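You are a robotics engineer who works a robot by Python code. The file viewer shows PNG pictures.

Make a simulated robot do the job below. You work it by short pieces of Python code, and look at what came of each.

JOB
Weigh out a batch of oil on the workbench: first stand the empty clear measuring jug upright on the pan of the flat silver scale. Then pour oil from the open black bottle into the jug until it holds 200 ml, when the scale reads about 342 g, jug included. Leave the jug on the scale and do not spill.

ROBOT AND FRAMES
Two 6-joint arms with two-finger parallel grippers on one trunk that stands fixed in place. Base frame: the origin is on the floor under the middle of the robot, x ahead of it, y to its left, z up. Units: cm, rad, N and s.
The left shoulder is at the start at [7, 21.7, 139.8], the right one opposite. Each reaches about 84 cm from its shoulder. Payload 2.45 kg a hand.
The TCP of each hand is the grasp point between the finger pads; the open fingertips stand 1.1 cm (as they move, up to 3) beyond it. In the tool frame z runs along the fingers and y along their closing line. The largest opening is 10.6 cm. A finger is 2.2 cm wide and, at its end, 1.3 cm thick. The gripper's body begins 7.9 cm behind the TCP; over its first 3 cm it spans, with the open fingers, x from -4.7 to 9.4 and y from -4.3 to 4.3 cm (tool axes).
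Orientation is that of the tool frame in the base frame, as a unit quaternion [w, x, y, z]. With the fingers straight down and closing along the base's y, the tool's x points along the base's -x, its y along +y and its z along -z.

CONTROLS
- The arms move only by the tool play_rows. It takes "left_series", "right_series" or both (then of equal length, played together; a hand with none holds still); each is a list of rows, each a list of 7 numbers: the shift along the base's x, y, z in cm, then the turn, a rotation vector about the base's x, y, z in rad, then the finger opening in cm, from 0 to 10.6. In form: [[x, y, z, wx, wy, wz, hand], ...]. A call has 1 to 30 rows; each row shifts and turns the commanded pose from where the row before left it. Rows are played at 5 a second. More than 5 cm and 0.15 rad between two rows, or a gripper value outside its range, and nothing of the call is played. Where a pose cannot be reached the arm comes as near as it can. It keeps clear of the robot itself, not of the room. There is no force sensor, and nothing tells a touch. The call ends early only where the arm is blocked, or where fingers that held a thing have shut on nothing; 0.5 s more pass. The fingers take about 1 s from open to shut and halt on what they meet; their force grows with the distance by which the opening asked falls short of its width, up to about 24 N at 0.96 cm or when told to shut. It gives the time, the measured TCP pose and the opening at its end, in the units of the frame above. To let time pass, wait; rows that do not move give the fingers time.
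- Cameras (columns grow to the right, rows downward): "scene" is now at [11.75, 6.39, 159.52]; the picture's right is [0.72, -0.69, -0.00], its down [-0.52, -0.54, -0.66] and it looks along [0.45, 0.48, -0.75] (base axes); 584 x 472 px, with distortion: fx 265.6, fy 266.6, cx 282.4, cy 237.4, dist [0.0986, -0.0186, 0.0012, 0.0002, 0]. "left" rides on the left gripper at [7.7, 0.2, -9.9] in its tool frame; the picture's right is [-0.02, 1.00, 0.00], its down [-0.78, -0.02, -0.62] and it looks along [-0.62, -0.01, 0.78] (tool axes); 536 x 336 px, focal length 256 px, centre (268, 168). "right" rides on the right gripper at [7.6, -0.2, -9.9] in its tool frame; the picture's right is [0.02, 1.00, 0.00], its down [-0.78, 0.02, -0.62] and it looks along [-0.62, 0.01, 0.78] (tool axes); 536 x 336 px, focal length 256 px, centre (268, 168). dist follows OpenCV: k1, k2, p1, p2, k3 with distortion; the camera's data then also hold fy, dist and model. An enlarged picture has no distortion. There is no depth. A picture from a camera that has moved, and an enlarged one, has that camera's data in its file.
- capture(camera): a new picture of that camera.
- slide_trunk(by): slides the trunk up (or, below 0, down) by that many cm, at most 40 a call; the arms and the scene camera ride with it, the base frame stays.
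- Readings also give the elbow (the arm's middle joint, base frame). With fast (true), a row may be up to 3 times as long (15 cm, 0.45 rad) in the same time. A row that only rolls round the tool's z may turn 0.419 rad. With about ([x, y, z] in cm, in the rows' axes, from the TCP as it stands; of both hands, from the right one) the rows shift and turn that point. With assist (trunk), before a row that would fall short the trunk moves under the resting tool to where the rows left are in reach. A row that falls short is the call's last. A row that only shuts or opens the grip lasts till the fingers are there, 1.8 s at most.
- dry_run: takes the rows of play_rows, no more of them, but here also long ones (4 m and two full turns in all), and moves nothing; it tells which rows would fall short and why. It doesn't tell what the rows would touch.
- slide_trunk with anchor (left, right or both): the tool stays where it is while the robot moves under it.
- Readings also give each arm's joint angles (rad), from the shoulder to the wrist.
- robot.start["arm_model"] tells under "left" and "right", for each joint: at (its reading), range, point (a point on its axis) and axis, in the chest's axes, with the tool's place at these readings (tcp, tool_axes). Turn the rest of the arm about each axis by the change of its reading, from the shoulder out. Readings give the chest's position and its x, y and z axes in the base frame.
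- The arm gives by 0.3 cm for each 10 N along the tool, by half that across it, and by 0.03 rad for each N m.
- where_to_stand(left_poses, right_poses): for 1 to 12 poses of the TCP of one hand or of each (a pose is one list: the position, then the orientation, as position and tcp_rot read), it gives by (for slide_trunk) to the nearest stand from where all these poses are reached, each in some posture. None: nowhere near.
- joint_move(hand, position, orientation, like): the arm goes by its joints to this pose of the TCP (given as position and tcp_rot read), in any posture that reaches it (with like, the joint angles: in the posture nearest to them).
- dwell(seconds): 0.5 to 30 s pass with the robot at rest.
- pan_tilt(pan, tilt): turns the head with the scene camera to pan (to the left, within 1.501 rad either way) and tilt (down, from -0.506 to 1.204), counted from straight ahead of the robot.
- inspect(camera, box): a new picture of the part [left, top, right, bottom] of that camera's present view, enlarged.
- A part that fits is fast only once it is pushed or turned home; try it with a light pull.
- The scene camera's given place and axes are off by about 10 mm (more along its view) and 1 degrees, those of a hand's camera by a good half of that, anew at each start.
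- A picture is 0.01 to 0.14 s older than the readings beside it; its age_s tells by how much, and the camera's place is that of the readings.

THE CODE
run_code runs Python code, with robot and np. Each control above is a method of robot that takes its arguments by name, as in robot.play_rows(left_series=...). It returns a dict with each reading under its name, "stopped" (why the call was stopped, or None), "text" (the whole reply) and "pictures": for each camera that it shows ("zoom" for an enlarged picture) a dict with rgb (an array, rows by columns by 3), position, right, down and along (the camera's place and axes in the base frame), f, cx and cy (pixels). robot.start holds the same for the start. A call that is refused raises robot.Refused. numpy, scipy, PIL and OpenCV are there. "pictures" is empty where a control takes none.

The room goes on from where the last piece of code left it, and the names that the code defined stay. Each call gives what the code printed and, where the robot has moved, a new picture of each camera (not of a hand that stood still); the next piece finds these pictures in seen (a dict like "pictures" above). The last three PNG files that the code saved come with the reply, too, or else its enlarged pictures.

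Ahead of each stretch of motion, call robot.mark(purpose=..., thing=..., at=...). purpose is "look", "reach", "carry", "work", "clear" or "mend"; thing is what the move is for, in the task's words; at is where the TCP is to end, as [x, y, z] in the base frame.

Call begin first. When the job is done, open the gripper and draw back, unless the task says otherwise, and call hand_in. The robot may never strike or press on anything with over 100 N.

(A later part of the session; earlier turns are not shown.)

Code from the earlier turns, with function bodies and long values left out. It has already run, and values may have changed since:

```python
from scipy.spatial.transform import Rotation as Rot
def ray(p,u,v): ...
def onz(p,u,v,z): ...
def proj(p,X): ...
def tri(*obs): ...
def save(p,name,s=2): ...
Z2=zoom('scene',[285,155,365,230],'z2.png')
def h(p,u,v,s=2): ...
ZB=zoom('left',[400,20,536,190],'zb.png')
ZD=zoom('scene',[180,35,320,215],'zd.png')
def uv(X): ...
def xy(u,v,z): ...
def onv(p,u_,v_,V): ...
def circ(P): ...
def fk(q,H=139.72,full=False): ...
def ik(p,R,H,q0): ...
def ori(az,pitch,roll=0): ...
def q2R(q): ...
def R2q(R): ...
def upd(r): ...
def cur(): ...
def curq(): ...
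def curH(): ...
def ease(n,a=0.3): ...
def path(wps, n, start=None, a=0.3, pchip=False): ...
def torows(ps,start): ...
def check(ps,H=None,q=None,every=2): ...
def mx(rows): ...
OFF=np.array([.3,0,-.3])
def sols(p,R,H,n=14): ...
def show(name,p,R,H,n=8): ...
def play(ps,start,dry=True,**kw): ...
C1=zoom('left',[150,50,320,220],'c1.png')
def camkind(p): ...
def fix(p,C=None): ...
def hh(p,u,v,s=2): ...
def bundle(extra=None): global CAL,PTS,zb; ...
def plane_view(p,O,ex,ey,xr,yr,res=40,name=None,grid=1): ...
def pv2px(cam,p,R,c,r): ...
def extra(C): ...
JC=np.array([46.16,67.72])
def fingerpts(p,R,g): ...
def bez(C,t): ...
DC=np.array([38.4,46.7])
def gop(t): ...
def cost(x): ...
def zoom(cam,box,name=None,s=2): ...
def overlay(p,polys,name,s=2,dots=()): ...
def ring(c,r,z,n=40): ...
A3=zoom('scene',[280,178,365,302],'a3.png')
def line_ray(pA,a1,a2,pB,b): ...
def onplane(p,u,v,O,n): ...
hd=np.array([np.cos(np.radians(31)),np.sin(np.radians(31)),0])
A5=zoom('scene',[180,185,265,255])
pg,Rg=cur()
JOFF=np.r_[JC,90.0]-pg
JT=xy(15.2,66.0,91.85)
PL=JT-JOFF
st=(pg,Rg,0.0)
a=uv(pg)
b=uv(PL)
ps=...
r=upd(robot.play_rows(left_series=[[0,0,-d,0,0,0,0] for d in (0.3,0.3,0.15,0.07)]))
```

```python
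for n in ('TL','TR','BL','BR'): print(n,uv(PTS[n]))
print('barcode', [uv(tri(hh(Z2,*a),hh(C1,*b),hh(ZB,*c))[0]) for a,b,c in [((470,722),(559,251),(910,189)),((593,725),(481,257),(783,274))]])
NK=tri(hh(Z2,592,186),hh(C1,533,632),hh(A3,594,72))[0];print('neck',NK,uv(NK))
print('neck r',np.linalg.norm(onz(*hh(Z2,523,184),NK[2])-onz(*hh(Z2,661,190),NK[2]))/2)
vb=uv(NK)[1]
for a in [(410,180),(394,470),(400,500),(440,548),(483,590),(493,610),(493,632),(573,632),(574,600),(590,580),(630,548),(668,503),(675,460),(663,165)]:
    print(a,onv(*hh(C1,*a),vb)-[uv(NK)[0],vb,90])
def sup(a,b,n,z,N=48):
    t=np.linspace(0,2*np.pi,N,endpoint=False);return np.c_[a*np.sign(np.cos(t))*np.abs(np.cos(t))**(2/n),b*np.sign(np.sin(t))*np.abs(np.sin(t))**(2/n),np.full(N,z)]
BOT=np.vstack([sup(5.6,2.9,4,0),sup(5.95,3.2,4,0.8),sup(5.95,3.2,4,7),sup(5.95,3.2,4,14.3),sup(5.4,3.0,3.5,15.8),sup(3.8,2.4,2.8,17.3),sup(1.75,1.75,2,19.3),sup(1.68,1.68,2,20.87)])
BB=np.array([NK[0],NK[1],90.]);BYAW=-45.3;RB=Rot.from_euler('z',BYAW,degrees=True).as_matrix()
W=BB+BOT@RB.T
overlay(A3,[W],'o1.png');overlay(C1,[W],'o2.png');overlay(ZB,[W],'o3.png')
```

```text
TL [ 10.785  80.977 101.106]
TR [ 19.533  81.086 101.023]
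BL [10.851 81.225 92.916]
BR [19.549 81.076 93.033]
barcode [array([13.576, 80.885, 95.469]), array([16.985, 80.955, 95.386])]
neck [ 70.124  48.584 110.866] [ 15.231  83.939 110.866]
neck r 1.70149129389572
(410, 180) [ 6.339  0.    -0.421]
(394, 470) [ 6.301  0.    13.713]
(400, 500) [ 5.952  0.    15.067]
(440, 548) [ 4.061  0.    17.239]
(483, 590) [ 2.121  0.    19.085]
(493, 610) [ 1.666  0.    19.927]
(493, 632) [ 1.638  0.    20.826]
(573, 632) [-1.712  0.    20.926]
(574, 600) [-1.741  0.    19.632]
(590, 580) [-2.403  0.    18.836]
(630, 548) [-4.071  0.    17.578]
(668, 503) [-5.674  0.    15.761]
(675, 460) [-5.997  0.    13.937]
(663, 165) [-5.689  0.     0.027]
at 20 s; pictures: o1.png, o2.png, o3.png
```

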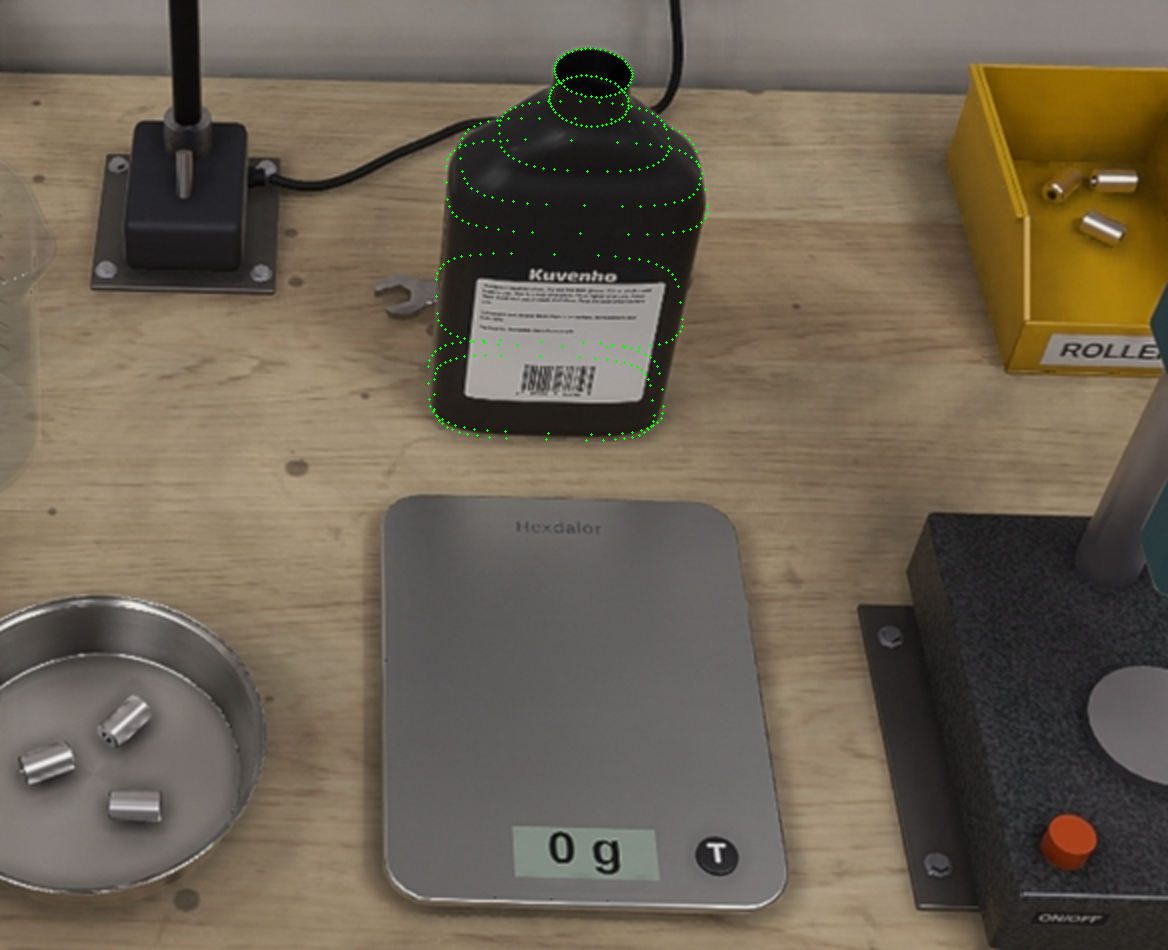

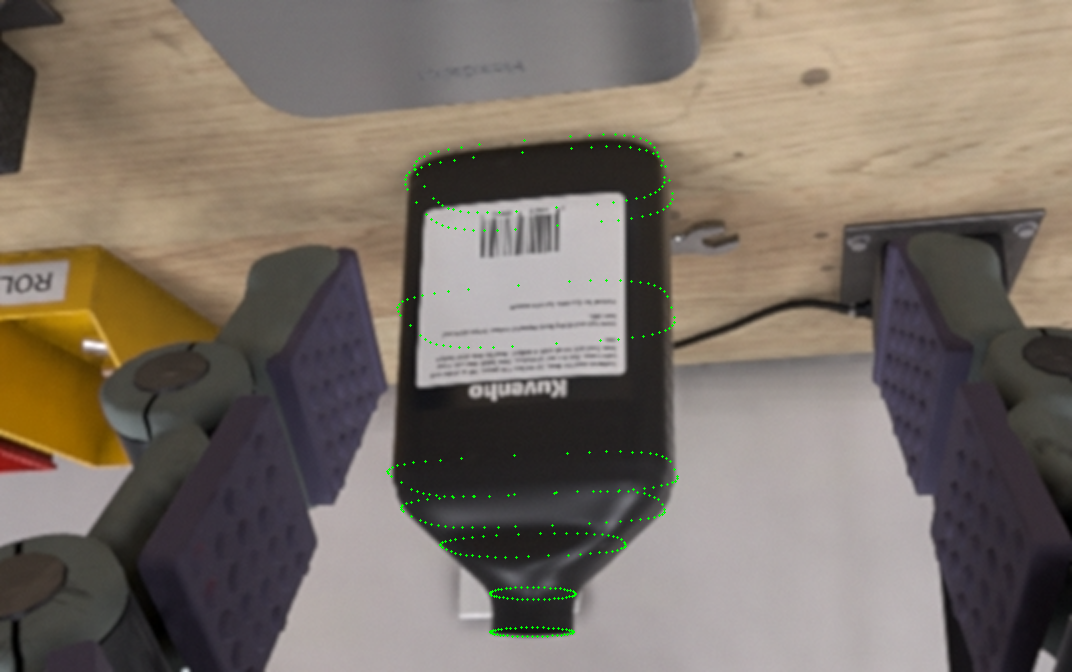

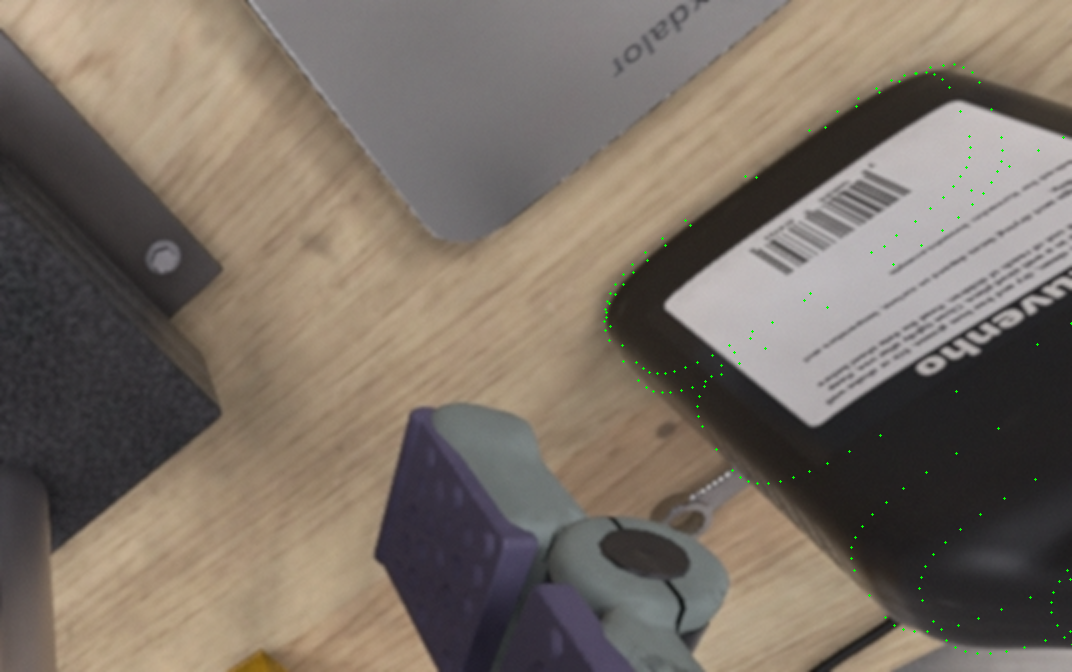

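```python
BOT=np.vstack([sup(5.5,2.7,5,0)]+[sup(5.85,3.05,5,z) for z in (0.8,3,5,7,9,11,12,13,14,14.7)]+[sup(5.5,2.9,4.5,15.8),sup(4.0,2.4,3,17.3),sup(1.8,1.8,2,19.3),sup(1.7,1.7,2,20.87)])
def Rz(a): return Rot.from_euler('z',a,degrees=True).as_matrix()
def Rx(a): return Rot.from_euler('x',a,degrees=True).as_matrix()
for pit in (22,30):
  for H in (118,122,126,130):
    out=[]
    for az in (-42,-39,-36,-33):
        p=BB+Rz(az)@[-2.1,0,9.0];q,e=ik(p-OFF,ori(az,pit),H,np.array([0.9,0.7,0.6,1.4,-1.3,-1.3]));out.append('az%d q3=%.2f e=%.1f'%(az,q[2],e))
    print(pit,H,*out,sep=' | ')
def segd(a,b,c,d):
    t=np.linspace(0,1,25)[:,None];P=a+t*(b-a);u=d-c;s=np.clip((P-c)@u/(u@u),0,1)[:,None];return np.linalg.norm(P-c-s*u,axis=1).min()
LIP=np.array([0,-1.7,20.87]);DISP=xy(15.2,56.3,91.85)
def pourpose(az,phi,lip,Tb,Rb):
    R=Rz(az)@Rx(phi);o=lip-R@LIP;return o+R@Tb,R@Rb,o,R
Tb=np.array([-2.1,0,9.]);Rb=ori(0,25)
for H in (122,132,140):
  cam=np.array([11.75,6.39,H+19.8])
  for az in (-15,0,15,30,45):
    q=np.array([0.5,0.7,1.5,0.8,-1.2,-0.3]);s=''
    for phi in (30,65,80,95):
        lip=JT+[0,0,14.2+np.interp(phi,[30,65,80,95],[11,6.5,4.5,3])]+Rz(az)@[0,np.interp(phi,[30,65],[6,1.5]),0]
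        p,R,o,_=pourpose(az,phi,lip,Tb,Rb);q,e=ik(p-OFF,R,H,q);_,_,pt=fk(q,H,True)
        segs=[(pt[2],pt[4]),(pt[4],p-8*R[:,2]),(pt[1],pt[2])]
        if phi in(65,95): s+=' || q%s e%.1f el%s disp %.1f lip %.1f'%(q.round(1),e,uv(pt[2]).round(),min(segd(a,b,cam,DISP) for a,b in segs),min(segd(a,b,cam,lip) for a,b in segs))
    print(H,az,s)
```

```text
22 | 118 | az-42 q3=0.19 e=0.7 | az-39 q3=0.30 e=0.0 | az-36 q3=0.59 e=0.0 | az-33 q3=0.74 e=0.0
22 | 122 | az-42 q3=0.19 e=1.3 | az-39 q3=0.19 e=0.5 | az-36 q3=0.42 e=0.0 | az-33 q3=0.63 e=0.0
22 | 126 | az-42 q3=0.19 e=2.0 | az-39 q3=0.19 e=1.2 | az-36 q3=0.19 e=0.5 | az-33 q3=0.42 e=0.0
22 | 130 | az-42 q3=0.19 e=2.8 | az-39 q3=0.19 e=2.1 | az-36 q3=0.19 e=1.4 | az-33 q3=0.19 e=0.6
30 | 118 | az-42 q3=0.19 e=0.5 | az-39 q3=0.38 e=0.0 | az-36 q3=0.61 e=0.0 | az-33 q3=0.75 e=0.0
30 | 122 | az-42 q3=0.19 e=1.0 | az-39 q3=0.19 e=0.2 | az-36 q3=0.49 e=0.0 | az-33 q3=0.66 e=0.0
30 | 126 | az-42 q3=0.19 e=1.6 | az-39 q3=0.19 e=0.9 | az-36 q3=0.19 e=0.1 | az-33 q3=0.52 e=0.0
30 | 130 | az-42 q3=0.19 e=2.3 | az-39 q3=0.19 e=1.6 | az-36 q3=0.19 e=0.9 | az-33 q3=0.19 e=0.2
122 -15  || q[-0.3  1.6  1.9 -0.3 -0.5  0.7] e3.0 el[-29.  43. 121.] disp 18.9 lip 12.7 || q[-0.4  1.6  1.9 -0.7 -0.7  0.6] e2.3 el[-30.  43. 121.] disp 18.9 lip 12.7
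122 0  || q[-0.3  1.6  2.1 -0.1 -1.   0.6] e2.7 el[-29.  43. 121.] disp 16.7 lip 12.6 || q[-0.4  1.6  2.1 -0.4 -1.1  0.3] e2.0 el[-30.  43. 121.] disp 16.3 lip 12.1
122 15  || q[-0.3  1.6  2.2 -0.1 -1.3  0.6] e0.9 el[-29.  43. 121.] disp 13.4 lip 12.0 || q[-0.4  1.6  2.2 -0.3 -1.4  0.2] e0.2 el[-29.  43. 121.] disp 13.0 lip 10.9
122 30  || q[-0.6  2.4  2.3  0.5 -1.5  1.4] e0.0 el[-15.  45. 139.] disp 8.9 lip 10.3 || q[-0.7  2.5  2.3  0.5 -1.7  1. ] e0.0 el[-11.  45. 139.] disp 7.7 lip 8.8
122 45  || q[ 0.1  0.2  2.2 -1.  -1.5 -0.4] e0.0 el[-10.  28.  93.] disp 3.6 lip 8.9 || q[ 0.1  0.1  2.2 -1.3 -1.4 -0.8] e0.0 el[-9. 27. 93.] disp 2.5 lip 6.7
132 -15  || q[-0.4  1.3  1.8 -0.6 -0.4  0.7] e0.0 el[-31.  40. 123.] disp 18.0 lip 12.7 || q[-0.3  1.2  1.8 -1.1 -0.4  0.5] e0.0 el[-30.  39. 120.] disp 18.0 lip 12.7
132 0  || q[-0.7  1.8  2.  -0.4 -1.   1.2] e0.0 el[-26.  46. 136.] disp 18.0 lip 12.7 || q[-0.9  2.   2.  -0.5 -1.3  1. ] e0.0 el[-21.  48. 138.] disp 18.0 lip 12.1
132 15  || q[-0.9  2.2  2.1 -0.  -1.4  1.4] e0.0 el[-17.  48. 141.] disp 13.6 lip 12.2 || q[-1.   2.3  2.1 -0.  -1.7  1.1] e0.0 el[-12.  49. 141.] disp 12.6 lip 11.1
132 30  || q[-0.2  0.5  2.1 -0.7 -1.3  0. ] e0.0 el[-22.  29. 106.] disp 7.9 lip 11.3 || q[-0.2  0.4  2.1 -1.1 -1.2 -0.4] e0.0 el[-20.  28. 105.] disp 6.9 lip 9.5
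132 45  || q[-0.1  0.1  2.1 -1.1 -1.4 -0.1] e0.0 el[-12.  24. 102.] disp 2.6 lip 10.2 || q[-0.1  0.1  2.  -1.4 -1.3 -0.5] e0.0 el[-12.  23. 102.] disp 1.6 lip 7.9
140 -15  || q[-0.2  0.9  1.6  2.4  0.2 -2.7] e0.0 el[-27.  36. 121.] disp 17.5 lip 12.7 || q[-0.2  0.8  1.6  1.5  0.3 -2.3] e0.0 el[-26.  35. 119.] disp 17.5 lip 12.6
140 0  || q[-0.3  0.8  1.8 -0.7 -0.6  0.4] e0.0 el[-28.  34. 120.] disp 17.5 lip 12.7 || q[-0.3  0.7  1.7 -1.1 -0.6  0.2] e0.0 el[-27.  32. 118.] disp 17.5 lip 12.1
140 15  || q[-0.3  0.6  1.9 -0.7 -0.9  0.3] e0.0 el[-26.  30. 116.] disp 13.2 lip 12.3 || q[-0.3  0.6  1.8 -1.1 -0.8 -0. ] e0.0 el[-24.  29. 115.] disp 12.4 lip 11.2
140 30  || q[-0.2  0.4  1.9 -0.9 -1.1  0.2] e0.0 el[-20.  25. 112.] disp 7.5 lip 11.6 || q[-0.2  0.3  1.9 -1.3 -1.  -0.1] e0.0 el[-19.  24. 112.] disp 6.8 lip 9.9
140 45  || q[-0.1  0.1  1.9 -1.2 -1.3  0.1] e0.0 el[-13.  22. 110.] disp 1.8 lip 10.8 || q[-0.1  0.1  1.8 -1.5 -1.2 -0.2] e0.0 el[-12.  21. 110.] disp 1.0 lip 8.5
at 20 s; pictures: none, as the robot has not moved
```

```python
def box(x,y,z,n=3): return np.array([[a,b,c] for a in np.linspace(*x,n) for b in np.linspace(*y,n) for c in np.linspace(*z,n)])
BODY=np.vstack([box((-2.6,2.6),(-4.3,4.3),(-7.9,-11))]+[ring((0,0),4.7,z,12) for z in (-10.5,-14,-18,-22,-25)]+[box((-2.5,2.5),(4,8),(-11,-16)),box((6.3,9.5),(-1.6,1.6),(-9,-12),2),[[10.8,0,-12]]])
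JD=np.array([np.cos(np.radians(120.5)),np.sin(np.radians(120.5)),0])
def dcyl(P,c,r,z0,z1):
    a=np.linalg.norm(P[:,:2]-np.array(c)[:2],axis=1)-r;b=np.maximum(P[:,2]-z1,z0-P[:,2]);return (np.hypot(np.maximum(a,0),np.maximum(b,0))+np.minimum(np.maximum(a,b),0)).min()
def dbox(P,c,R,hs):
    d=np.abs((P-c)@R)-hs;return (np.linalg.norm(np.maximum(d,0),axis=1)+np.minimum(d.max(1),0)).min()
LAMP=(xy(-3.5,66,138),np.array([6,12,5]))
def clear(P,bottle=True):
    D=dict(jug=dcyl(P,JT,5.9,91,106.1),hdl=min(dbox(P,JT+9.6*JD+[0,0,8],Rz(120.5),np.array([.6,1.1,5.6])),dbox(P,JT+7.8*JD+[0,0,13.1],Rz(120.5),np.array([2,1.1,.55]))),
      dish=dcyl(P,DC,7.7,90,94),lampb=min(dbox(P,xy(-3.8,96.7,93),Rz(-45),np.array([5,5.6,3])),dcyl(P,xy(-3.8,98,0),1.3,90,140)),lamp=dbox(P,LAMP[0],Rz(-45),LAMP[1]),bench=P[:,2].min()-90,scale=dbox(P,xy(15.2,64.8,91),Rz(-45),np.array([8.4,10.8,.9])))
    if bottle: D['bot']=min(dbox(P,BB+[0,0,8],Rz(-45),np.array([5.85,3.05,8])),dcyl(P,BB,2.5,100,110.9))
    return {k:round(float(v),1) for k,v in D.items()}
def handpts(p,R,g): return np.vstack([fingerpts(p,R,g),p+BODY@R.T])
def check2(ps,H=None,q=None,every=1,held=None):
    q=curq() if q is None else q;H=curH() if H is None else H
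    for i,(p,R,g) in enumerate(ps):
        q,e=ik(p-OFF,R,H,q);_,_,pts=fk(q,H,True);P=handpts(p,R,g if held is None else 6.0)
        P=np.vstack([P,np.linspace(pts[2],pts[4],8)+[0,0,4.5],np.linspace(pts[2],pts[4],8)-[0,0,4.5]])
        if held is not None: P=np.vstack([P,p+held@R.T])
        c=clear(P,held is None)
        if i%every==0 or i==len(ps)-1 or e>0.2: print(i,uv(p).round(1),'q',q.round(2),'e %.1f g %.1f'%(e,g),{k:v for k,v in c.items() if v<5})
    return q
p0,R_=cur();st=(p0,R_,2.7)
MID=(xy(2.0,81,104.5),ori(-20,33),9.5)
ps=path([(p0-3.0*hd+[0,0,0.9],R_,2.7),(p0-5.0*hd+2.2*JD+[0,0,1.8],ori(29,48),2.7),(xy(-1.6,67.5,104),ori(17,42),3.5),(xy(-1.0,75,104.5),ori(-3,36),6),MID],20,st,a=0.3)
q=check2(ps);print(mx(torows(ps,st)))
for H in (140,134,128,124,120): q,e=ik(MID[0]-OFF,MID[1],H,q);print(H,q,round(e,2))
RBG=ori(-36,27);GB=BB+Rz(-36)@[-2.1,0,9.0];hb=Rz(-36)[:,0]
ps2=path([(GB-6*hb+[0,0,2],ori(-34,28),10.6),(GB,RBG,10.6)],10,MID);q=check2(ps2,120,q)
```

```text
0 [  5.8  67.6 101.4] q [-0.1   0.55  1.68  0.11 -1.    0.73] e 0.0 g 2.7 {'jug': 0.4, 'hdl': 0.6}
1 [  5.7  66.7 101.7] q [-0.13  0.55  1.72  0.1  -1.02  0.75] e 0.0 g 2.7 {'jug': 0.3, 'hdl': 0.5}
2 [  5.3  65.4 102.1] q [-0.18  0.57  1.78  0.1  -1.03  0.79] e 0.0 g 2.7 {'jug': 0.6, 'hdl': 0.6}
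3 [  4.2  64.2 102.6] q [-0.25  0.62  1.85  0.1  -1.02  0.84] e 0.0 g 2.7 {'jug': 1.9, 'hdl': 0.7}
4 [  2.3  63.6 103.2] q [-0.35  0.73  1.91  0.11 -0.97  0.94] e 0.0 g 2.7 {'jug': 3.6, 'hdl': 1.7}
5 [  0.7  64.  103.6] q [-0.44  0.87  1.92  0.13 -0.86  1.03] e 0.0 g 2.9 {'hdl': 1.9}
6 [ -0.5  65.2 103.8] q [-0.51  1.    1.89  0.14 -0.73  1.11] e 0.0 g 3.2 {'hdl': 2.0}
7 [ -1.4  66.8 103.9] q [-0.55  1.09  1.84  0.15 -0.59  1.15] e 0.0 g 3.4 {'hdl': 2.5}
8 [ -1.8  68.4 104.1] q [-0.55  1.13  1.77  0.18 -0.46  1.11] e 0.0 g 3.8 {'hdl': 3.0}
9 [ -2.   70.  104.2] q [-0.52  1.13  1.69  0.3  -0.34  0.95] e 0.0 g 4.3 {'hdl': 3.3}
10 [ -2.   71.5 104.3] q [-0.47  1.11  1.61  0.6  -0.25  0.58] e 0.0 g 4.8 {'hdl': 3.4}
11 [ -1.7  72.9 104.4] q [-0.39  1.07  1.52  1.1  -0.23 -0.01] e 0.0 g 5.3 {'hdl': 3.6}
12 [ -1.3  74.3 104.5] q [-0.3   1.02  1.42  1.53 -0.29 -0.54] e 0.0 g 5.8 {'hdl': 3.6}
13 [ -0.7  75.7 104.5] q [-0.19  0.97  1.3   1.75 -0.4  -0.87] e 0.0 g 6.4 {'hdl': 3.7}
14 [ -0.1  77.1 104.5] q [-0.07  0.92  1.18  1.83 -0.53 -1.07] e 0.0 g 7.2 {'hdl': 3.9}
15 [  0.6  78.3 104.5] q [ 0.06  0.87  1.04  1.86 -0.65 -1.22] e 0.0 g 8.0 {'hdl': 4.2}
16 [  1.1  79.4 104.5] q [ 0.19  0.83  0.89  1.85 -0.76 -1.34] e 0.0 g 8.6 {'hdl': 4.6}
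17 [  1.6  80.3 104.5] q [ 0.31  0.8   0.75  1.83 -0.85 -1.44] e 0.0 g 9.1 {'hdl': 4.9}
18 [  1.9  80.8 104.5] q [ 0.39  0.78  0.65  1.81 -0.91 -1.51] e 0.0 g 9.4 {}
19 [  2.   81.  104.5] q [ 0.43  0.77  0.6   1.8  -0.93 -1.54] e 0.0 g 9.5 {}
(np.float64(2.0), np.float64(0.076))
140 [ 0.259  0.91   0.938  1.819 -0.886 -1.258] 0.0
134 [ 0.188  1.044  1.109  1.856 -0.87  -1.088] 0.0
128 [ 0.155  1.181  1.217  1.911 -0.868 -0.96 ] 0.0
124 [ 0.157  1.267  1.262  1.947 -0.879 -0.891] 0.0
120 [ 0.19   1.332  1.287  1.959 -0.913 -0.826] 0.0
0 [  2.2  81.1 104.3] q [ 0.24  1.29  1.26  1.92 -0.95 -0.85] e 0.0 g 9.6 {'bot': 4.9}
1 [  2.9  81.4 103.7] q [ 0.34  1.2   1.2   1.86 -1.04 -0.91] e 0.0 g 9.7 {'bot': 4.5}
2 [  3.8  81.7 103. ] q [ 0.45  1.1   1.1   1.79 -1.14 -1.  ] e 0.0 g 10.0 {'bot': 4.1}
3 [  4.9  82.1 102.2] q [ 0.56  1.02  1.    1.74 -1.22 -1.09] e 0.0 g 10.2 {'bot': 3.6}
4 [  6.2  82.4 101.5] q [ 0.66  0.95  0.89  1.68 -1.28 -1.17] e 0.0 g 10.4 {'bot': 2.9}
5 [  7.7  82.8 100.8] q [ 0.75  0.89  0.79  1.62 -1.32 -1.24] e 0.0 g 10.6 {'bot': 1.7}
6 [  9.5  83.1 100.2] q [ 0.83  0.83  0.71  1.56 -1.33 -1.28] e 0.0 g 10.6 {'bot': 1.4}
7 [11.3 83.3 99.6] q [ 0.89  0.78  0.64  1.51 -1.32 -1.32] e 0.0 g 10.6 {'jug': 4.9, 'bot': 1.4}
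8 [12.6 83.5 99.2] q [ 0.94  0.75  0.58  1.47 -1.31 -1.35] e 0.0 g 10.6 {'jug': 4.7, 'bench': 4.8, 'bot': 1.4}
9 [13.2 83.6 99. ] q [ 0.96  0.74  0.55  1.46 -1.31 -1.36] e 0.0 g 10.6 {'jug': 4.6, 'bench': 4.6, 'bot': 1.5}
at 20 s; pictures: none, as the robot has not moved
```

```python
MID=(xy(2.6,81.3,104.5),ori(-22,34),10.0)
ps=path([(p0-3.0*hd+0.25*JD+[0,0,0.5],R_,2.7),(p0-5.1*hd+2.2*JD+[0,0,1.5],ori(30,50),2.7),(xy(-1.4,67.5,103.8),ori(19,48),3.5),(xy(-0.6,75,104.5),ori(-2,43),6),MID],20,st,a=0.3)
q=check2(ps,every=2);print(mx(torows(ps,st)))
t=robot.dry_run(left_series=torows(ps,st))['text'];print(t)
if 'fall short' not in t:
    robot.mark(purpose='clear',thing='clear measuring jug',at=p0.round(1).tolist())
    r=upd(robot.play_rows(left_series=[[0,0,0,0,0,0,2.7]]));print(r['left_gripper_width'])
    robot.mark(purpose='reach',thing='open black bottle',at=GB.round(1).tolist())
    r=play(ps,st,dry=False)
    A6=zoom('scene',[270,205,370,305])
    overlay(A6,[ring(JT,5.02,JT[2]),ring(JT,5.86,JT[2]+14.2)],'a6.png')
    ZLa=zoom('scene',[205,70,305,180],'lampa.png',1.5)
```

```text
0 [  5.7  67.6 101.4] q [-0.1   0.55  1.68  0.11 -1.    0.73] e 0.0 g 2.7 {'jug': 0.4, 'hdl': 0.7}
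2 [  5.   65.3 101.7] q [-0.19  0.57  1.78  0.1  -1.02  0.79] e 0.0 g 2.7 {'jug': 0.9, 'hdl': 0.7}
4 [  1.9  63.5 103. ] q [-0.35  0.75  1.91  0.15 -1.    0.93] e 0.0 g 2.8 {'jug': 4.1, 'hdl': 2.0}
6 [ -0.8  65.9 103.7] q [-0.46  1.02  1.86  0.31 -0.77  1.  ] e 0.0 g 3.3 {'hdl': 2.1}
8 [ -1.8  69.6 104. ] q [-0.45  1.12  1.71  0.54 -0.53  0.75] e 0.0 g 4.1 {'hdl': 3.2}
10 [ -1.5  72.6 104.3] q [-0.34  1.08  1.55  0.95 -0.44  0.18] e 0.0 g 5.1 {'hdl': 3.3}
12 [ -0.5  75.2 104.5] q [-0.18  0.99  1.37  1.36 -0.5  -0.45] e 0.0 g 6.1 {'hdl': 3.3}
14 [  0.7  77.7 104.6] q [ 0.03  0.89  1.13  1.64 -0.65 -0.95] e 0.0 g 7.7 {'hdl': 3.7}
16 [  1.8  79.9 104.5] q [ 0.27  0.81  0.83  1.74 -0.83 -1.32] e 0.0 g 9.1 {'hdl': 4.4}
18 [  2.5  81.1 104.5] q [ 0.49  0.76  0.54  1.74 -0.97 -1.55] e 0.0 g 9.9 {'hdl': 4.9, 'bot': 4.9}
19 [  2.6  81.3 104.5] q [ 0.53  0.75  0.48  1.73 -0.99 -1.59] e 0.0 g 10.0 {'bot': 4.8}
(np.float64(2.05), np.float64(0.078))
every row is in reach
2.71
stopped None t 26.3 pos [ 59.21  55.71 104.27] err [-0.12  0.06 -0.23] rot err [ 0.008 -0.003  0.008] grip 9.88 q [ 0.482  0.757  0.545  1.761 -0.958 -1.573]
at 26 s; pictures: scene, left, a6.png, lampa.png
```

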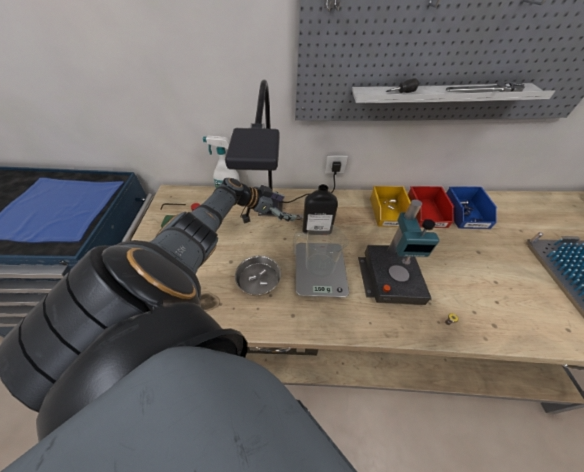

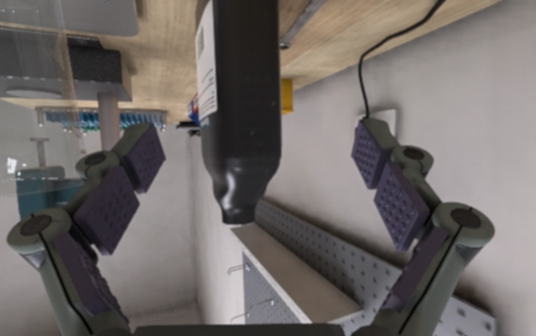

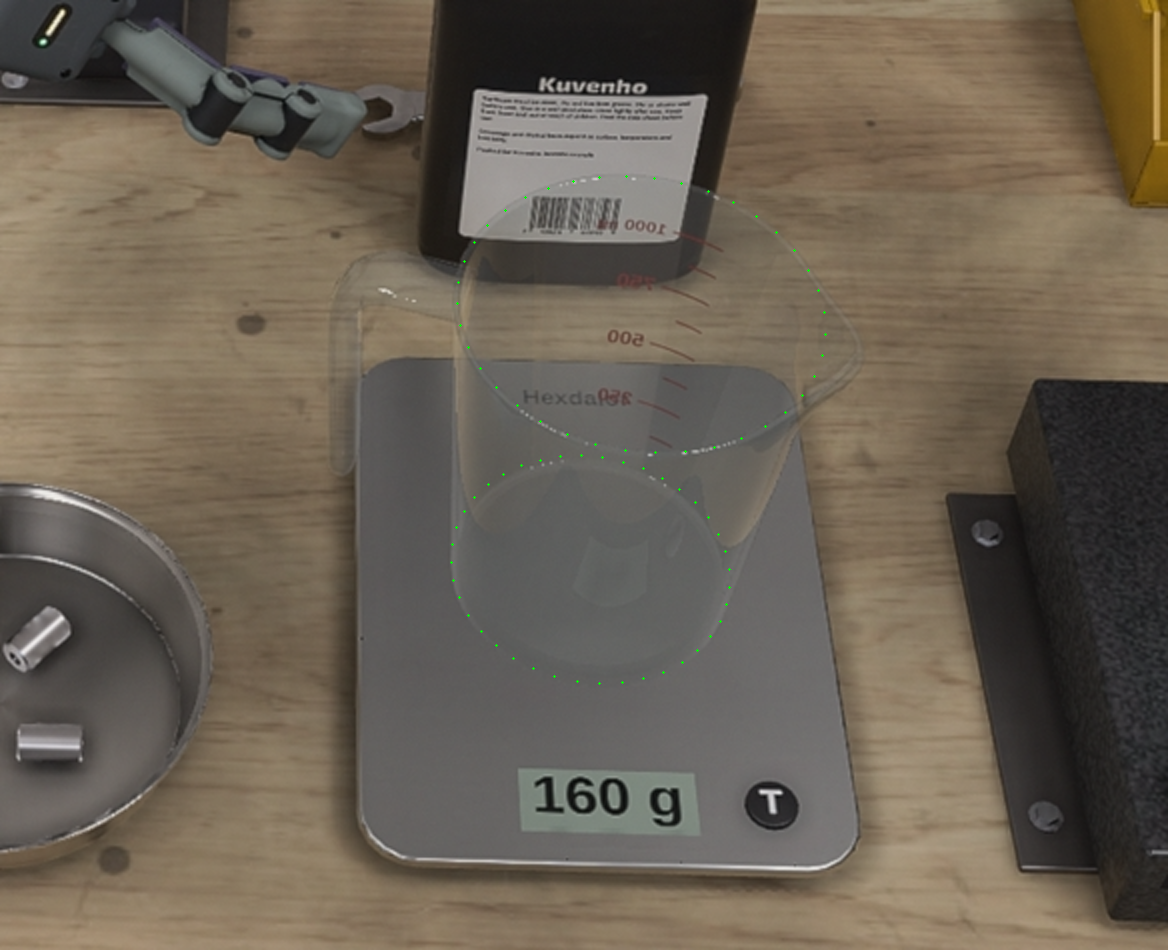

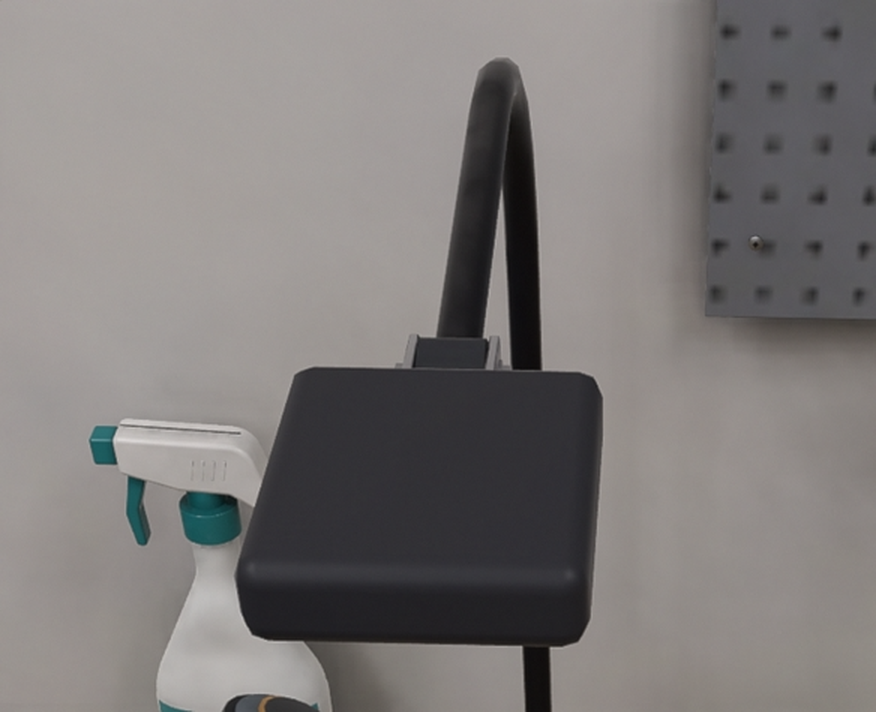

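```python
print('lamp front bottom',uv(tri(hh(ZD,570,515),hh(ZLa,415,644,1.5))[0]),'back top',uv(tri(hh(ZD,600,290),hh(ZLa,448,369,1.5))[0]))
r=upd(robot.slide_trunk(by=-26.0,anchor='left'));print(r['text'])
L7=robot.capture(camera='left')['pictures']['left'];L7['_k']=1
overlay(L7,[BB+BOT@Rz(-45).T],'l7.png')
```

```text
lamp front bottom [ -3.71   55.316 137.119] back top [ -3.724  67.086 139.243]
clock: 30.5
left_position: [59.26, 55.68, 104.46]
left_tcp_rot: [0.462, 0.167, 0.867, -0.084]
left_gripper_width: 9.88
left_joint angles: [0.271, 1.257, 0.0, 1.258, 1.861, -0.984, -0.841]
left_elbow: [12.59, 49.95, 112.49]
right_position: [63.97, -21.57, 96.22]
right_tcp_rot: [0.0, 0.0, 1.0, -0.001]
right_gripper_width: 10.61
right_joint angles: [0.981, 0.002, 0.0, 1.042, 0.002, -2.021, 0.0]
right_elbow: [33.48, -21.81, 106.91]
trunk travel left (down, up): [-67.9, 26.1]
chest position: [0.46, 0.26, 120.77]
chest axes: [[1.0, 0.0, -0.0034], [0.0, 1.0, -0.0015], [0.0034, 0.0015, 1.0]]
head pan, tilt: [0.81, 0.852]
at 31 s; pictures: scene, right, l7.png
```

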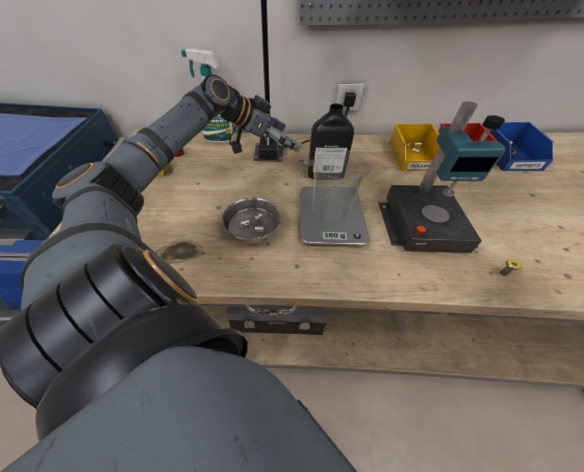

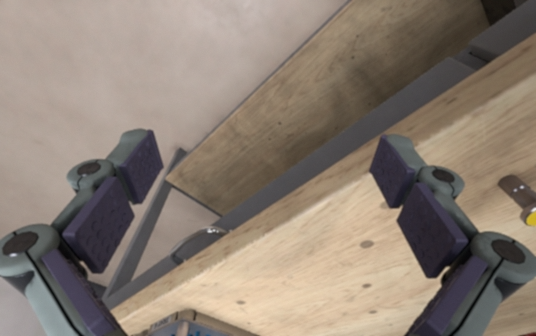

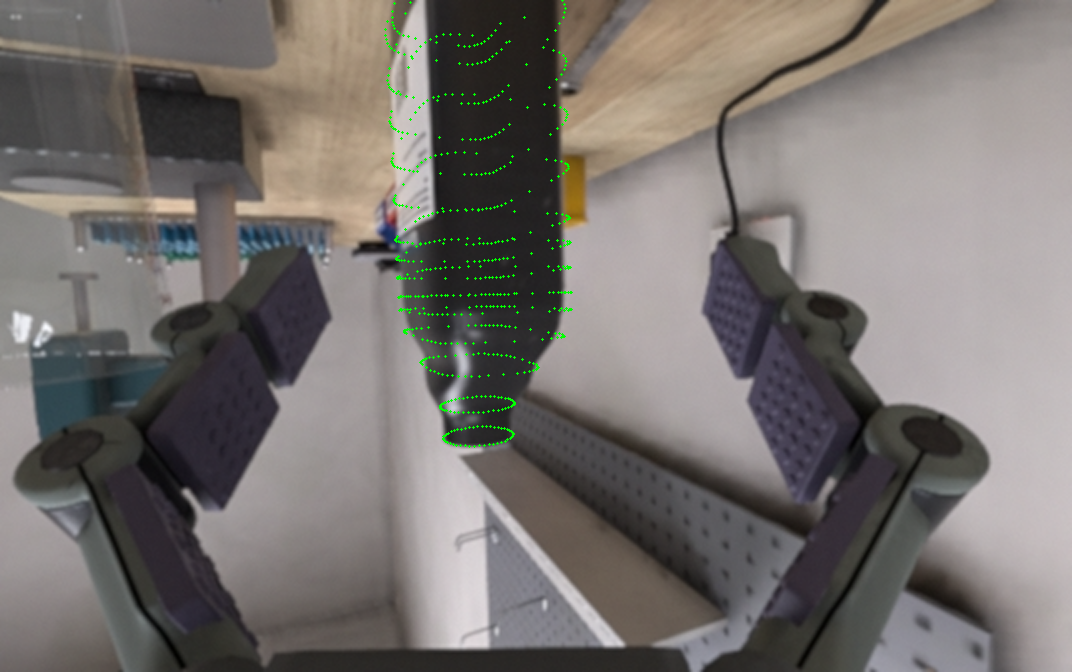

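```python
LAMP=(xy(-3.7,61.5,139),np.array([5.5,7.5,3.5]))
st=(*cur(),10.0)
for az in (-36,-37,-38,-39,-40):
    RBG=ori(az,27);GB=xy(13.2,83.8,98.9);hb=Rz(az)[:,0]
    ps=path([(GB-6*hb+[0,0,2],ori(az+2,28),10.6),(GB,RBG,10.0)],11,st,a=0.4)
    print(az,ik(GB-OFF,RBG,curH(),[0.9,.7,.6,1.4,-1.3,-1.3]),robot.dry_run(left_series=torows(ps,st))['text'])
print(fk(curq(),curH())[0],cur()[0])
```

```text
-36 (array([ 0.99 ,  0.726,  0.481,  1.447, -1.303, -1.404]), 1.225683438745353e-12) every row is in reach
-37 (array([ 1.048,  0.718,  0.398,  1.421, -1.323, -1.454]), 2.2866916963379773e-12) every row is in reach
-38 (array([ 1.169,  0.707,  0.224,  1.365, -1.337, -1.549]), 2.1776525378463943e-14) every row is in reach
-39 (array([ 1.192,  0.706,  0.19 ,  1.352, -1.343, -1.572]), 0.21840965530204925) left hand would fall short: row 11 (row 11: the arm is stretched; short by 0.4 cm and 0.0 rad; the last pose is in reach with the trunk moved by -5.0 cm; with assist the robot looks for a place from which the rows are in reach)
-40 (array([ 1.193,  0.706,  0.19 ,  1.351, -1.351, -1.58 ]), 0.44285454709328087) left hand would fall short: row 9, 10 (row 9: the arm is stretched; short by 1.2 cm and 0.0 rad; the last pose is in reach with the trunk moved by -5.0 cm; with assist the robot looks for a place from which the rows are in reach)
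[ 58.832  55.572 104.914] [ 59.26  55.68 104.46]
at 31 s; pictures: scene
```

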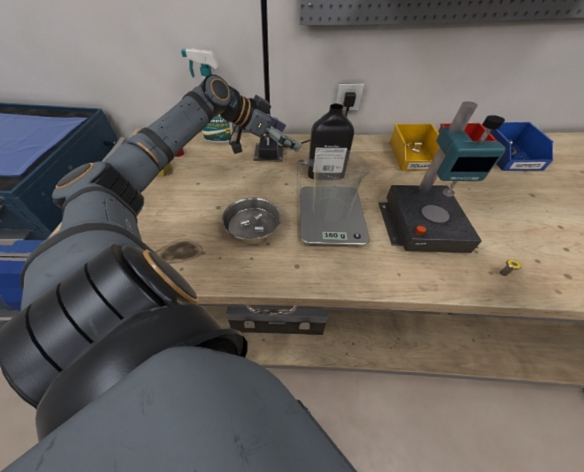

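```python
az=-36.3;RBG=ori(az,27);GB=xy(13.3,83.8,98.9);hb=Rz(az)[:,0]
ps=path([(GB-6*hb+[0,0,2],ori(az+2,28),10.0),(GB,RBG,10.0)],12,st,a=0.4)
check2(ps,every=2)
robot.mark(purpose='reach',thing='open black bottle',at=GB.round(1).tolist())
r=play(ps,st)
A8=zoom('scene',[260,85,380,200],'a8.png',1.6)
```

```text
0 [  2.7  81.3 104.3] q [ 0.32  1.22  1.23  1.82 -1.02 -0.85] e 0.0 g 10.0 {'bot': 4.7}
2 [  3.6  81.7 103.4] q [ 0.44  1.11  1.12  1.77 -1.12 -0.96] e 0.0 g 10.0 {'bot': 4.1}
4 [  5.4  82.4 102. ] q [ 0.61  0.98  0.94  1.7  -1.25 -1.13] e 0.0 g 10.0 {'bot': 3.2}
6 [  7.8  83.  100.7] q [ 0.78  0.87  0.74  1.61 -1.32 -1.28] e 0.0 g 10.0 {'bot': 1.4}
8 [10.9 83.5 99.6] q [ 0.91  0.78  0.59  1.51 -1.33 -1.36] e 0.0 g 10.0 {'bot': 1.3}
10 [13.  83.8 99. ] q [ 0.99  0.73  0.48  1.45 -1.31 -1.41] e 0.0 g 10.0 {'bench': 4.6, 'bot': 1.4}
11 [13.3 83.8 98.9] q [ 1.01  0.72  0.46  1.44 -1.31 -1.42] e 0.0 g 10.0 {'bench': 4.5, 'bot': 1.3}
stopped None t 33.3 pos [68.61 49.92 98.58] err [-0.05  0.07 -0.32] rot err [-0.002 -0.001 -0.002] grip 9.88 q [ 0.99   0.726  0.475  1.456 -1.307 -1.417]
at 33 s; pictures: scene, left, a8.png
```

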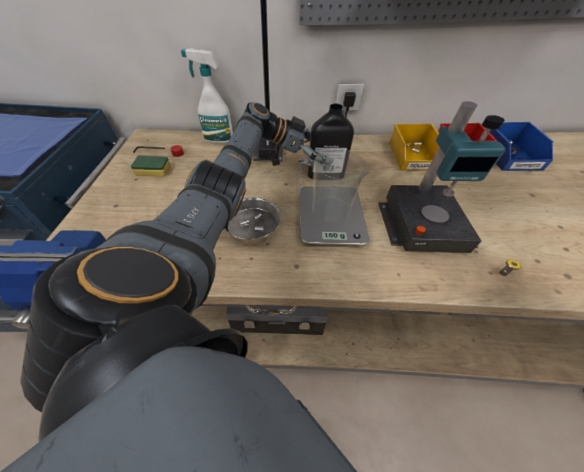

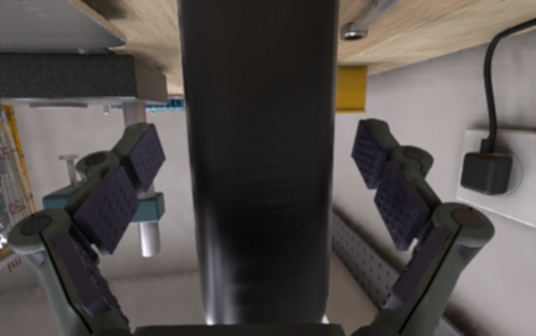

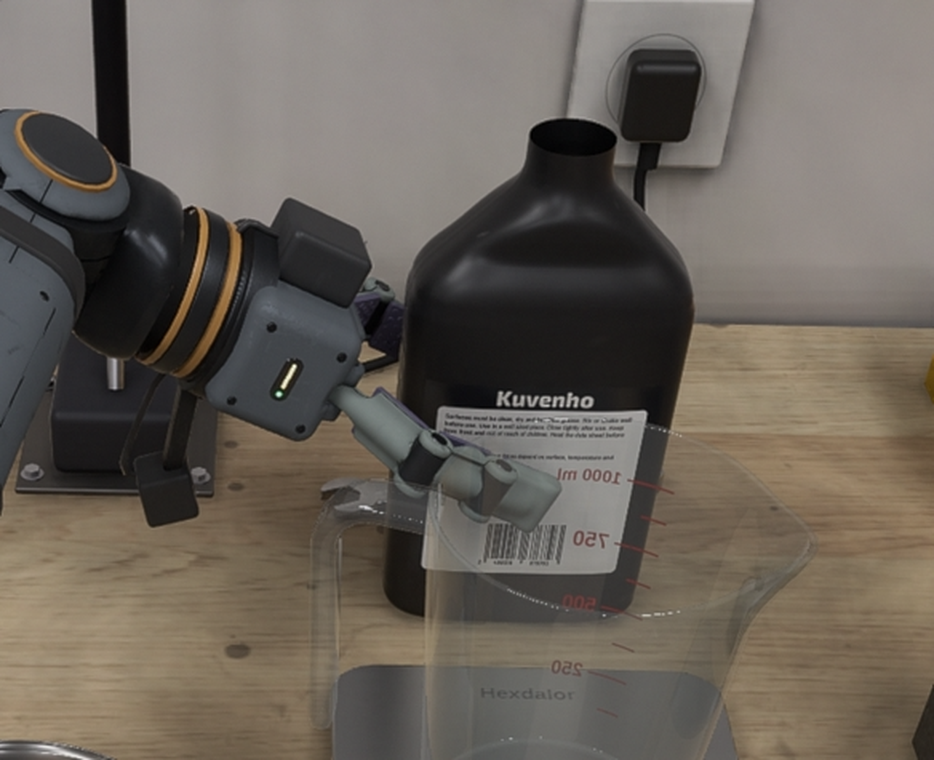

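```python
r=upd(robot.play_rows(left_series=[[0,0,0,0,0,0,g] for g in (8.4,7.2,6.6,6.1,5.6,4.3)]))
print(r['stopped'],r['clock'],r['left_gripper_width'],cur()[0],Rot.from_matrix(cur()[1]@RBG.T).as_rotvec())
A8=zoom('scene',[280,90,380,190])
overlay(A8,[BB+BOT[-96:]@Rz(-45).T],'a8.png',dots=[np.array([PTS[n] for n in ('TL','TR','BL','BR')])])
```

```text
None 36.5 5.71 [68.6  49.93 98.79] [-0.001 -0.004 -0.001]
at 36 s; pictures: scene, left, a8.png
```

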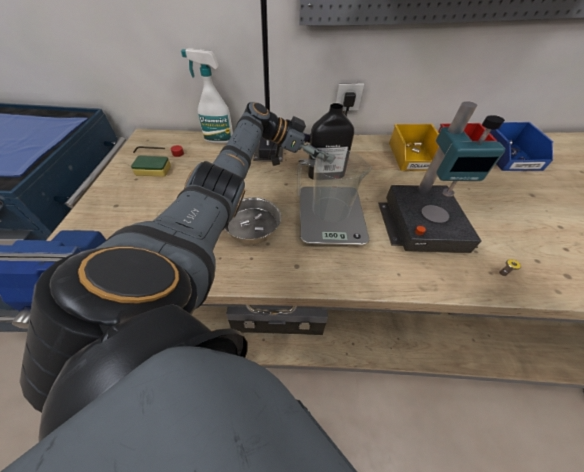

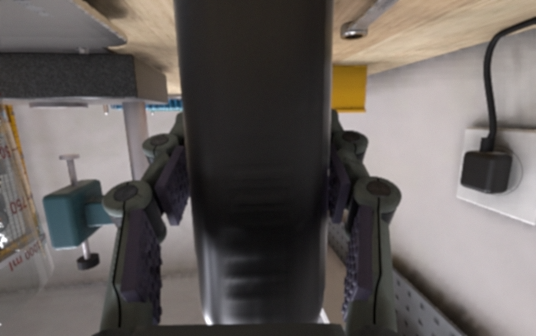

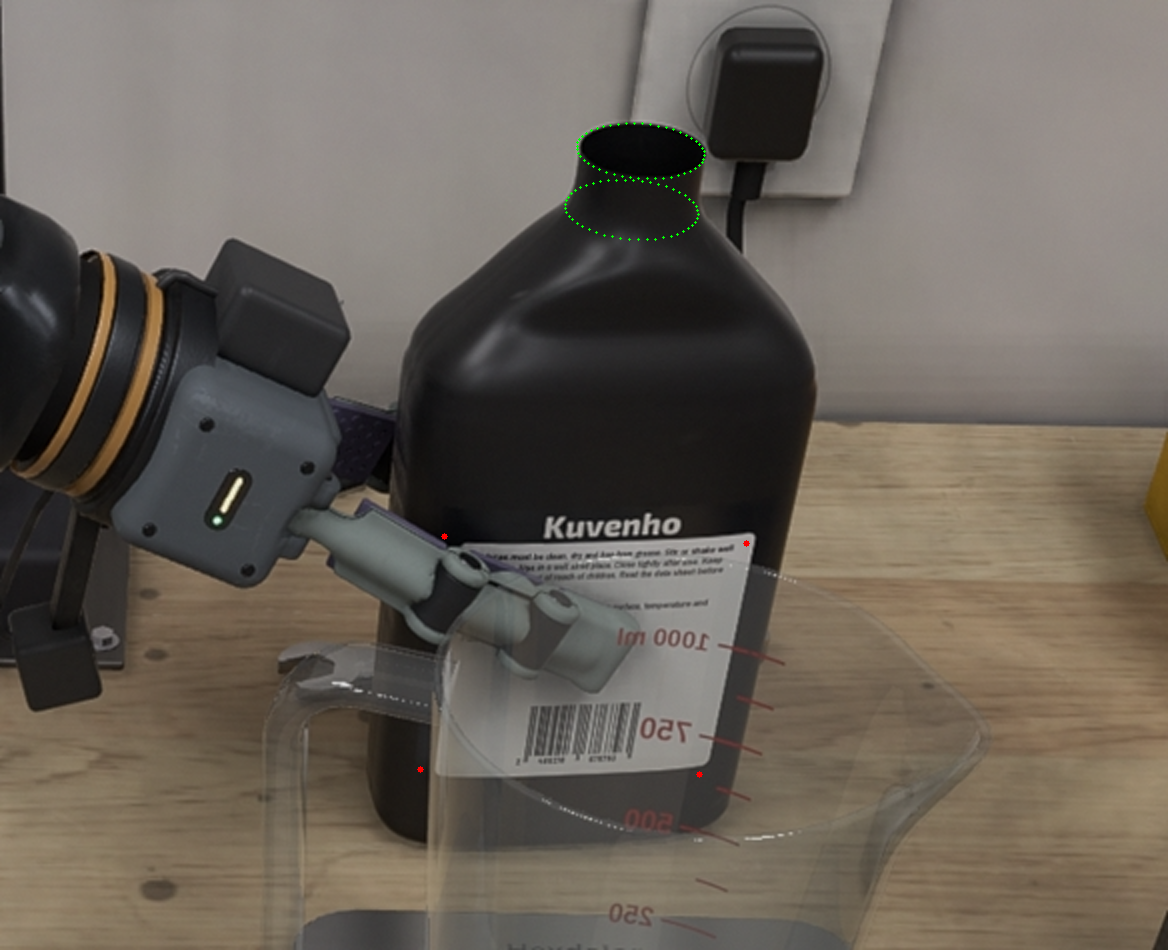

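```python
pb,Rbm=cur();GRIP=4.3
RB=Rz(-36.3);Tb=RB.T@(pb-BB);Rb=RB.T@Rbm;print(Tb)
HELD=(BOT-Tb)@Rb
zs=[0,0.8,14.7,15.8,17.3,19.3,20.87];As=[5.5,5.85,5.85,5.5,4,1.8,1.7];Bs=[2.6,2.95,2.95,2.8,2.35,1.8,1.7];Ns=[5,5,5,4.5,3,2,2]
g=np.mgrid[-6:6:0.15,-3:3:0.1,0.1:20.87:0.15].reshape(3,-1).T
a_,b_,n_=[np.interp(g[:,2],zs,x) for x in (As,Bs,Ns)];VOX=g[(np.abs(g[:,0])/(a_-.1))**n_+(np.abs(g[:,1])/(b_-.1))**n_<1];dv=.15*.1*.15
print('cap',len(VOX)*dv)
PH=np.arange(30,111,1.);VOL=np.array([(((VOX-LIP)@Rx(f).T)[:,2]<0).sum()*dv for f in PH]);print({int(a):int(b) for a,b in zip(PH[::5],VOL[::5])})
RIM=JT[2]+14.2
def lipmin(az,phi,back,need=1.3):
    for hgt in np.arange(1,18,0.1):
        lip=np.r_[JT[:2],RIM+hgt]+Rz(az)@[0,back,0];p,R,o,Rw=pourpose(az,phi,lip,Tb,Rb)
        c=clear(np.vstack([handpts(p,R,5.8),p+HELD@R.T]),False)
        if min(c['jug'],c['hdl'])>=need: return round(float(hgt),1)
for az in (10,20,28):
    for back in (1,2,3): print(az,back,[lipmin(az,f,back) for f in (40,50,60,70,75,80,85,90,95)])
```

```text
[-2.025  0.183  8.79 ]
cap 1093.22775
{30: 1084, 35: 1082, 40: 1079, 45: 1073, 50: 1063, 55: 1045, 60: 1018, 65: 978, 70: 916, 75: 811, 80: 620, 85: 403, 90: 201, 95: 28, 100: 0, 105: 0, 110: 0}
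10 1 [13.7, 11.3, 9.4, 6.8, 6.0, 5.1, 4.0, 2.5, 2.1]
10 2 [12.7, 11.2, 8.5, 6.6, 5.2, 3.4, 2.8, 2.1, 1.7]
10 3 [12.5, 10.5, 7.9, 4.7, 4.0, 3.3, 2.7, 2.1, 1.5]
20 1 [13.7, 11.5, 9.3, 7.2, 6.1, 4.3, 3.0, 2.5, 2.1]
20 2 [13.1, 11.2, 8.7, 5.0, 4.2, 3.4, 2.7, 2.1, 1.7]
20 3 [12.9, 10.5, 8.2, 4.6, 4.0, 3.3, 2.7, 2.1, 1.5]
28 1 [14.2, 11.6, 8.8, 7.2, 6.1, 4.6, 3.0, 2.5, 2.1]
28 2 [13.3, 10.6, 8.7, 6.3, 4.3, 3.5, 2.8, 2.1, 1.7]
28 3 [13.1, 10.2, 8.3, 4.8, 4.0, 3.4, 2.7, 2.1, 1.6]
at 36 s; pictures: none, as the robot has not moved
```

```python
def fingerpts(p,R,g):
    tip=np.interp(g,[0,3,7,10.6],[2.9,3.0,2.5,1.1]);P=[]
    prof=np.array([(g/2,tip-6),(g/2,tip),(g/2+1.3,tip),(g/2+1.9,tip-2.9),(g/2+2,tip-6.2),(3.4,-7.9)])
    pr=np.vstack([np.linspace(a,b,5,endpoint=False) for a,b in zip(prof[:-1],prof[1:])])
    P=np.vstack([np.c_[np.full(len(pr),x),s*pr[:,0],pr[:,1]] for s in (-1,1) for x in (-1.1,0,1.1)])
    return p+P@R.T
BODY=np.vstack([box((-2.8,2.8),(-4.3,4.3),(-7.9,-11),5)]+[ring((0,0),4.7,z,16) for z in (-10.5,-12,-14,-18,-22,-25)]+[box((-5.5,2.5),(-1,8),(-8.5,-16)),box((6.3,9.5),(-1.6,1.6),(-9,-12),3),[[10.8,0,-12]],np.linspace([3,0,-12],[7,0,-12],4)])
for az in (15,22):
    for back in (1.8,2.5): print(az,back,[lipmin(az,f,back) for f in (40,50,60,65,70,75,80,85,90,95)])
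from PIL import ImageFont,ImageDraw
import PIL;print(PIL.__version__)
for nm in ('LiberationSans-Bold.ttf','Arimo-Bold.ttf','arialbd.ttf','DejaVuSans-Bold.ttf'):
    try: ImageFont.truetype(nm,40);print(nm,'ok')
    except Exception as e: print(nm,'no')
try: print(ImageFont.load_default(40).getname())
except Exception as e: print(e)
```

```text
15 1.8 [13.1, 11.4, 9.0, 7.9, 6.8, 5.6, 3.5, 2.8, 2.1, 1.7]
15 2.5 [12.9, 11.0, 8.6, 7.4, 6.0, 4.0, 3.4, 2.7, 2.1, 1.7]
22 1.8 [13.4, 11.4, 9.0, 7.9, 6.8, 5.3, 3.5, 2.8, 2.1, 1.7]
22 2.5 [13.1, 11.1, 8.6, 7.5, 4.9, 4.1, 3.4, 2.7, 2.1, 1.7]
12.3.0
LiberationSans-Bold.ttf no
Arimo-Bold.ttf no
arialbd.ttf no
DejaVuSans-Bold.ttf no
('Aileron', 'Regular')
at 36 s; pictures: none, as the robot has not moved
```

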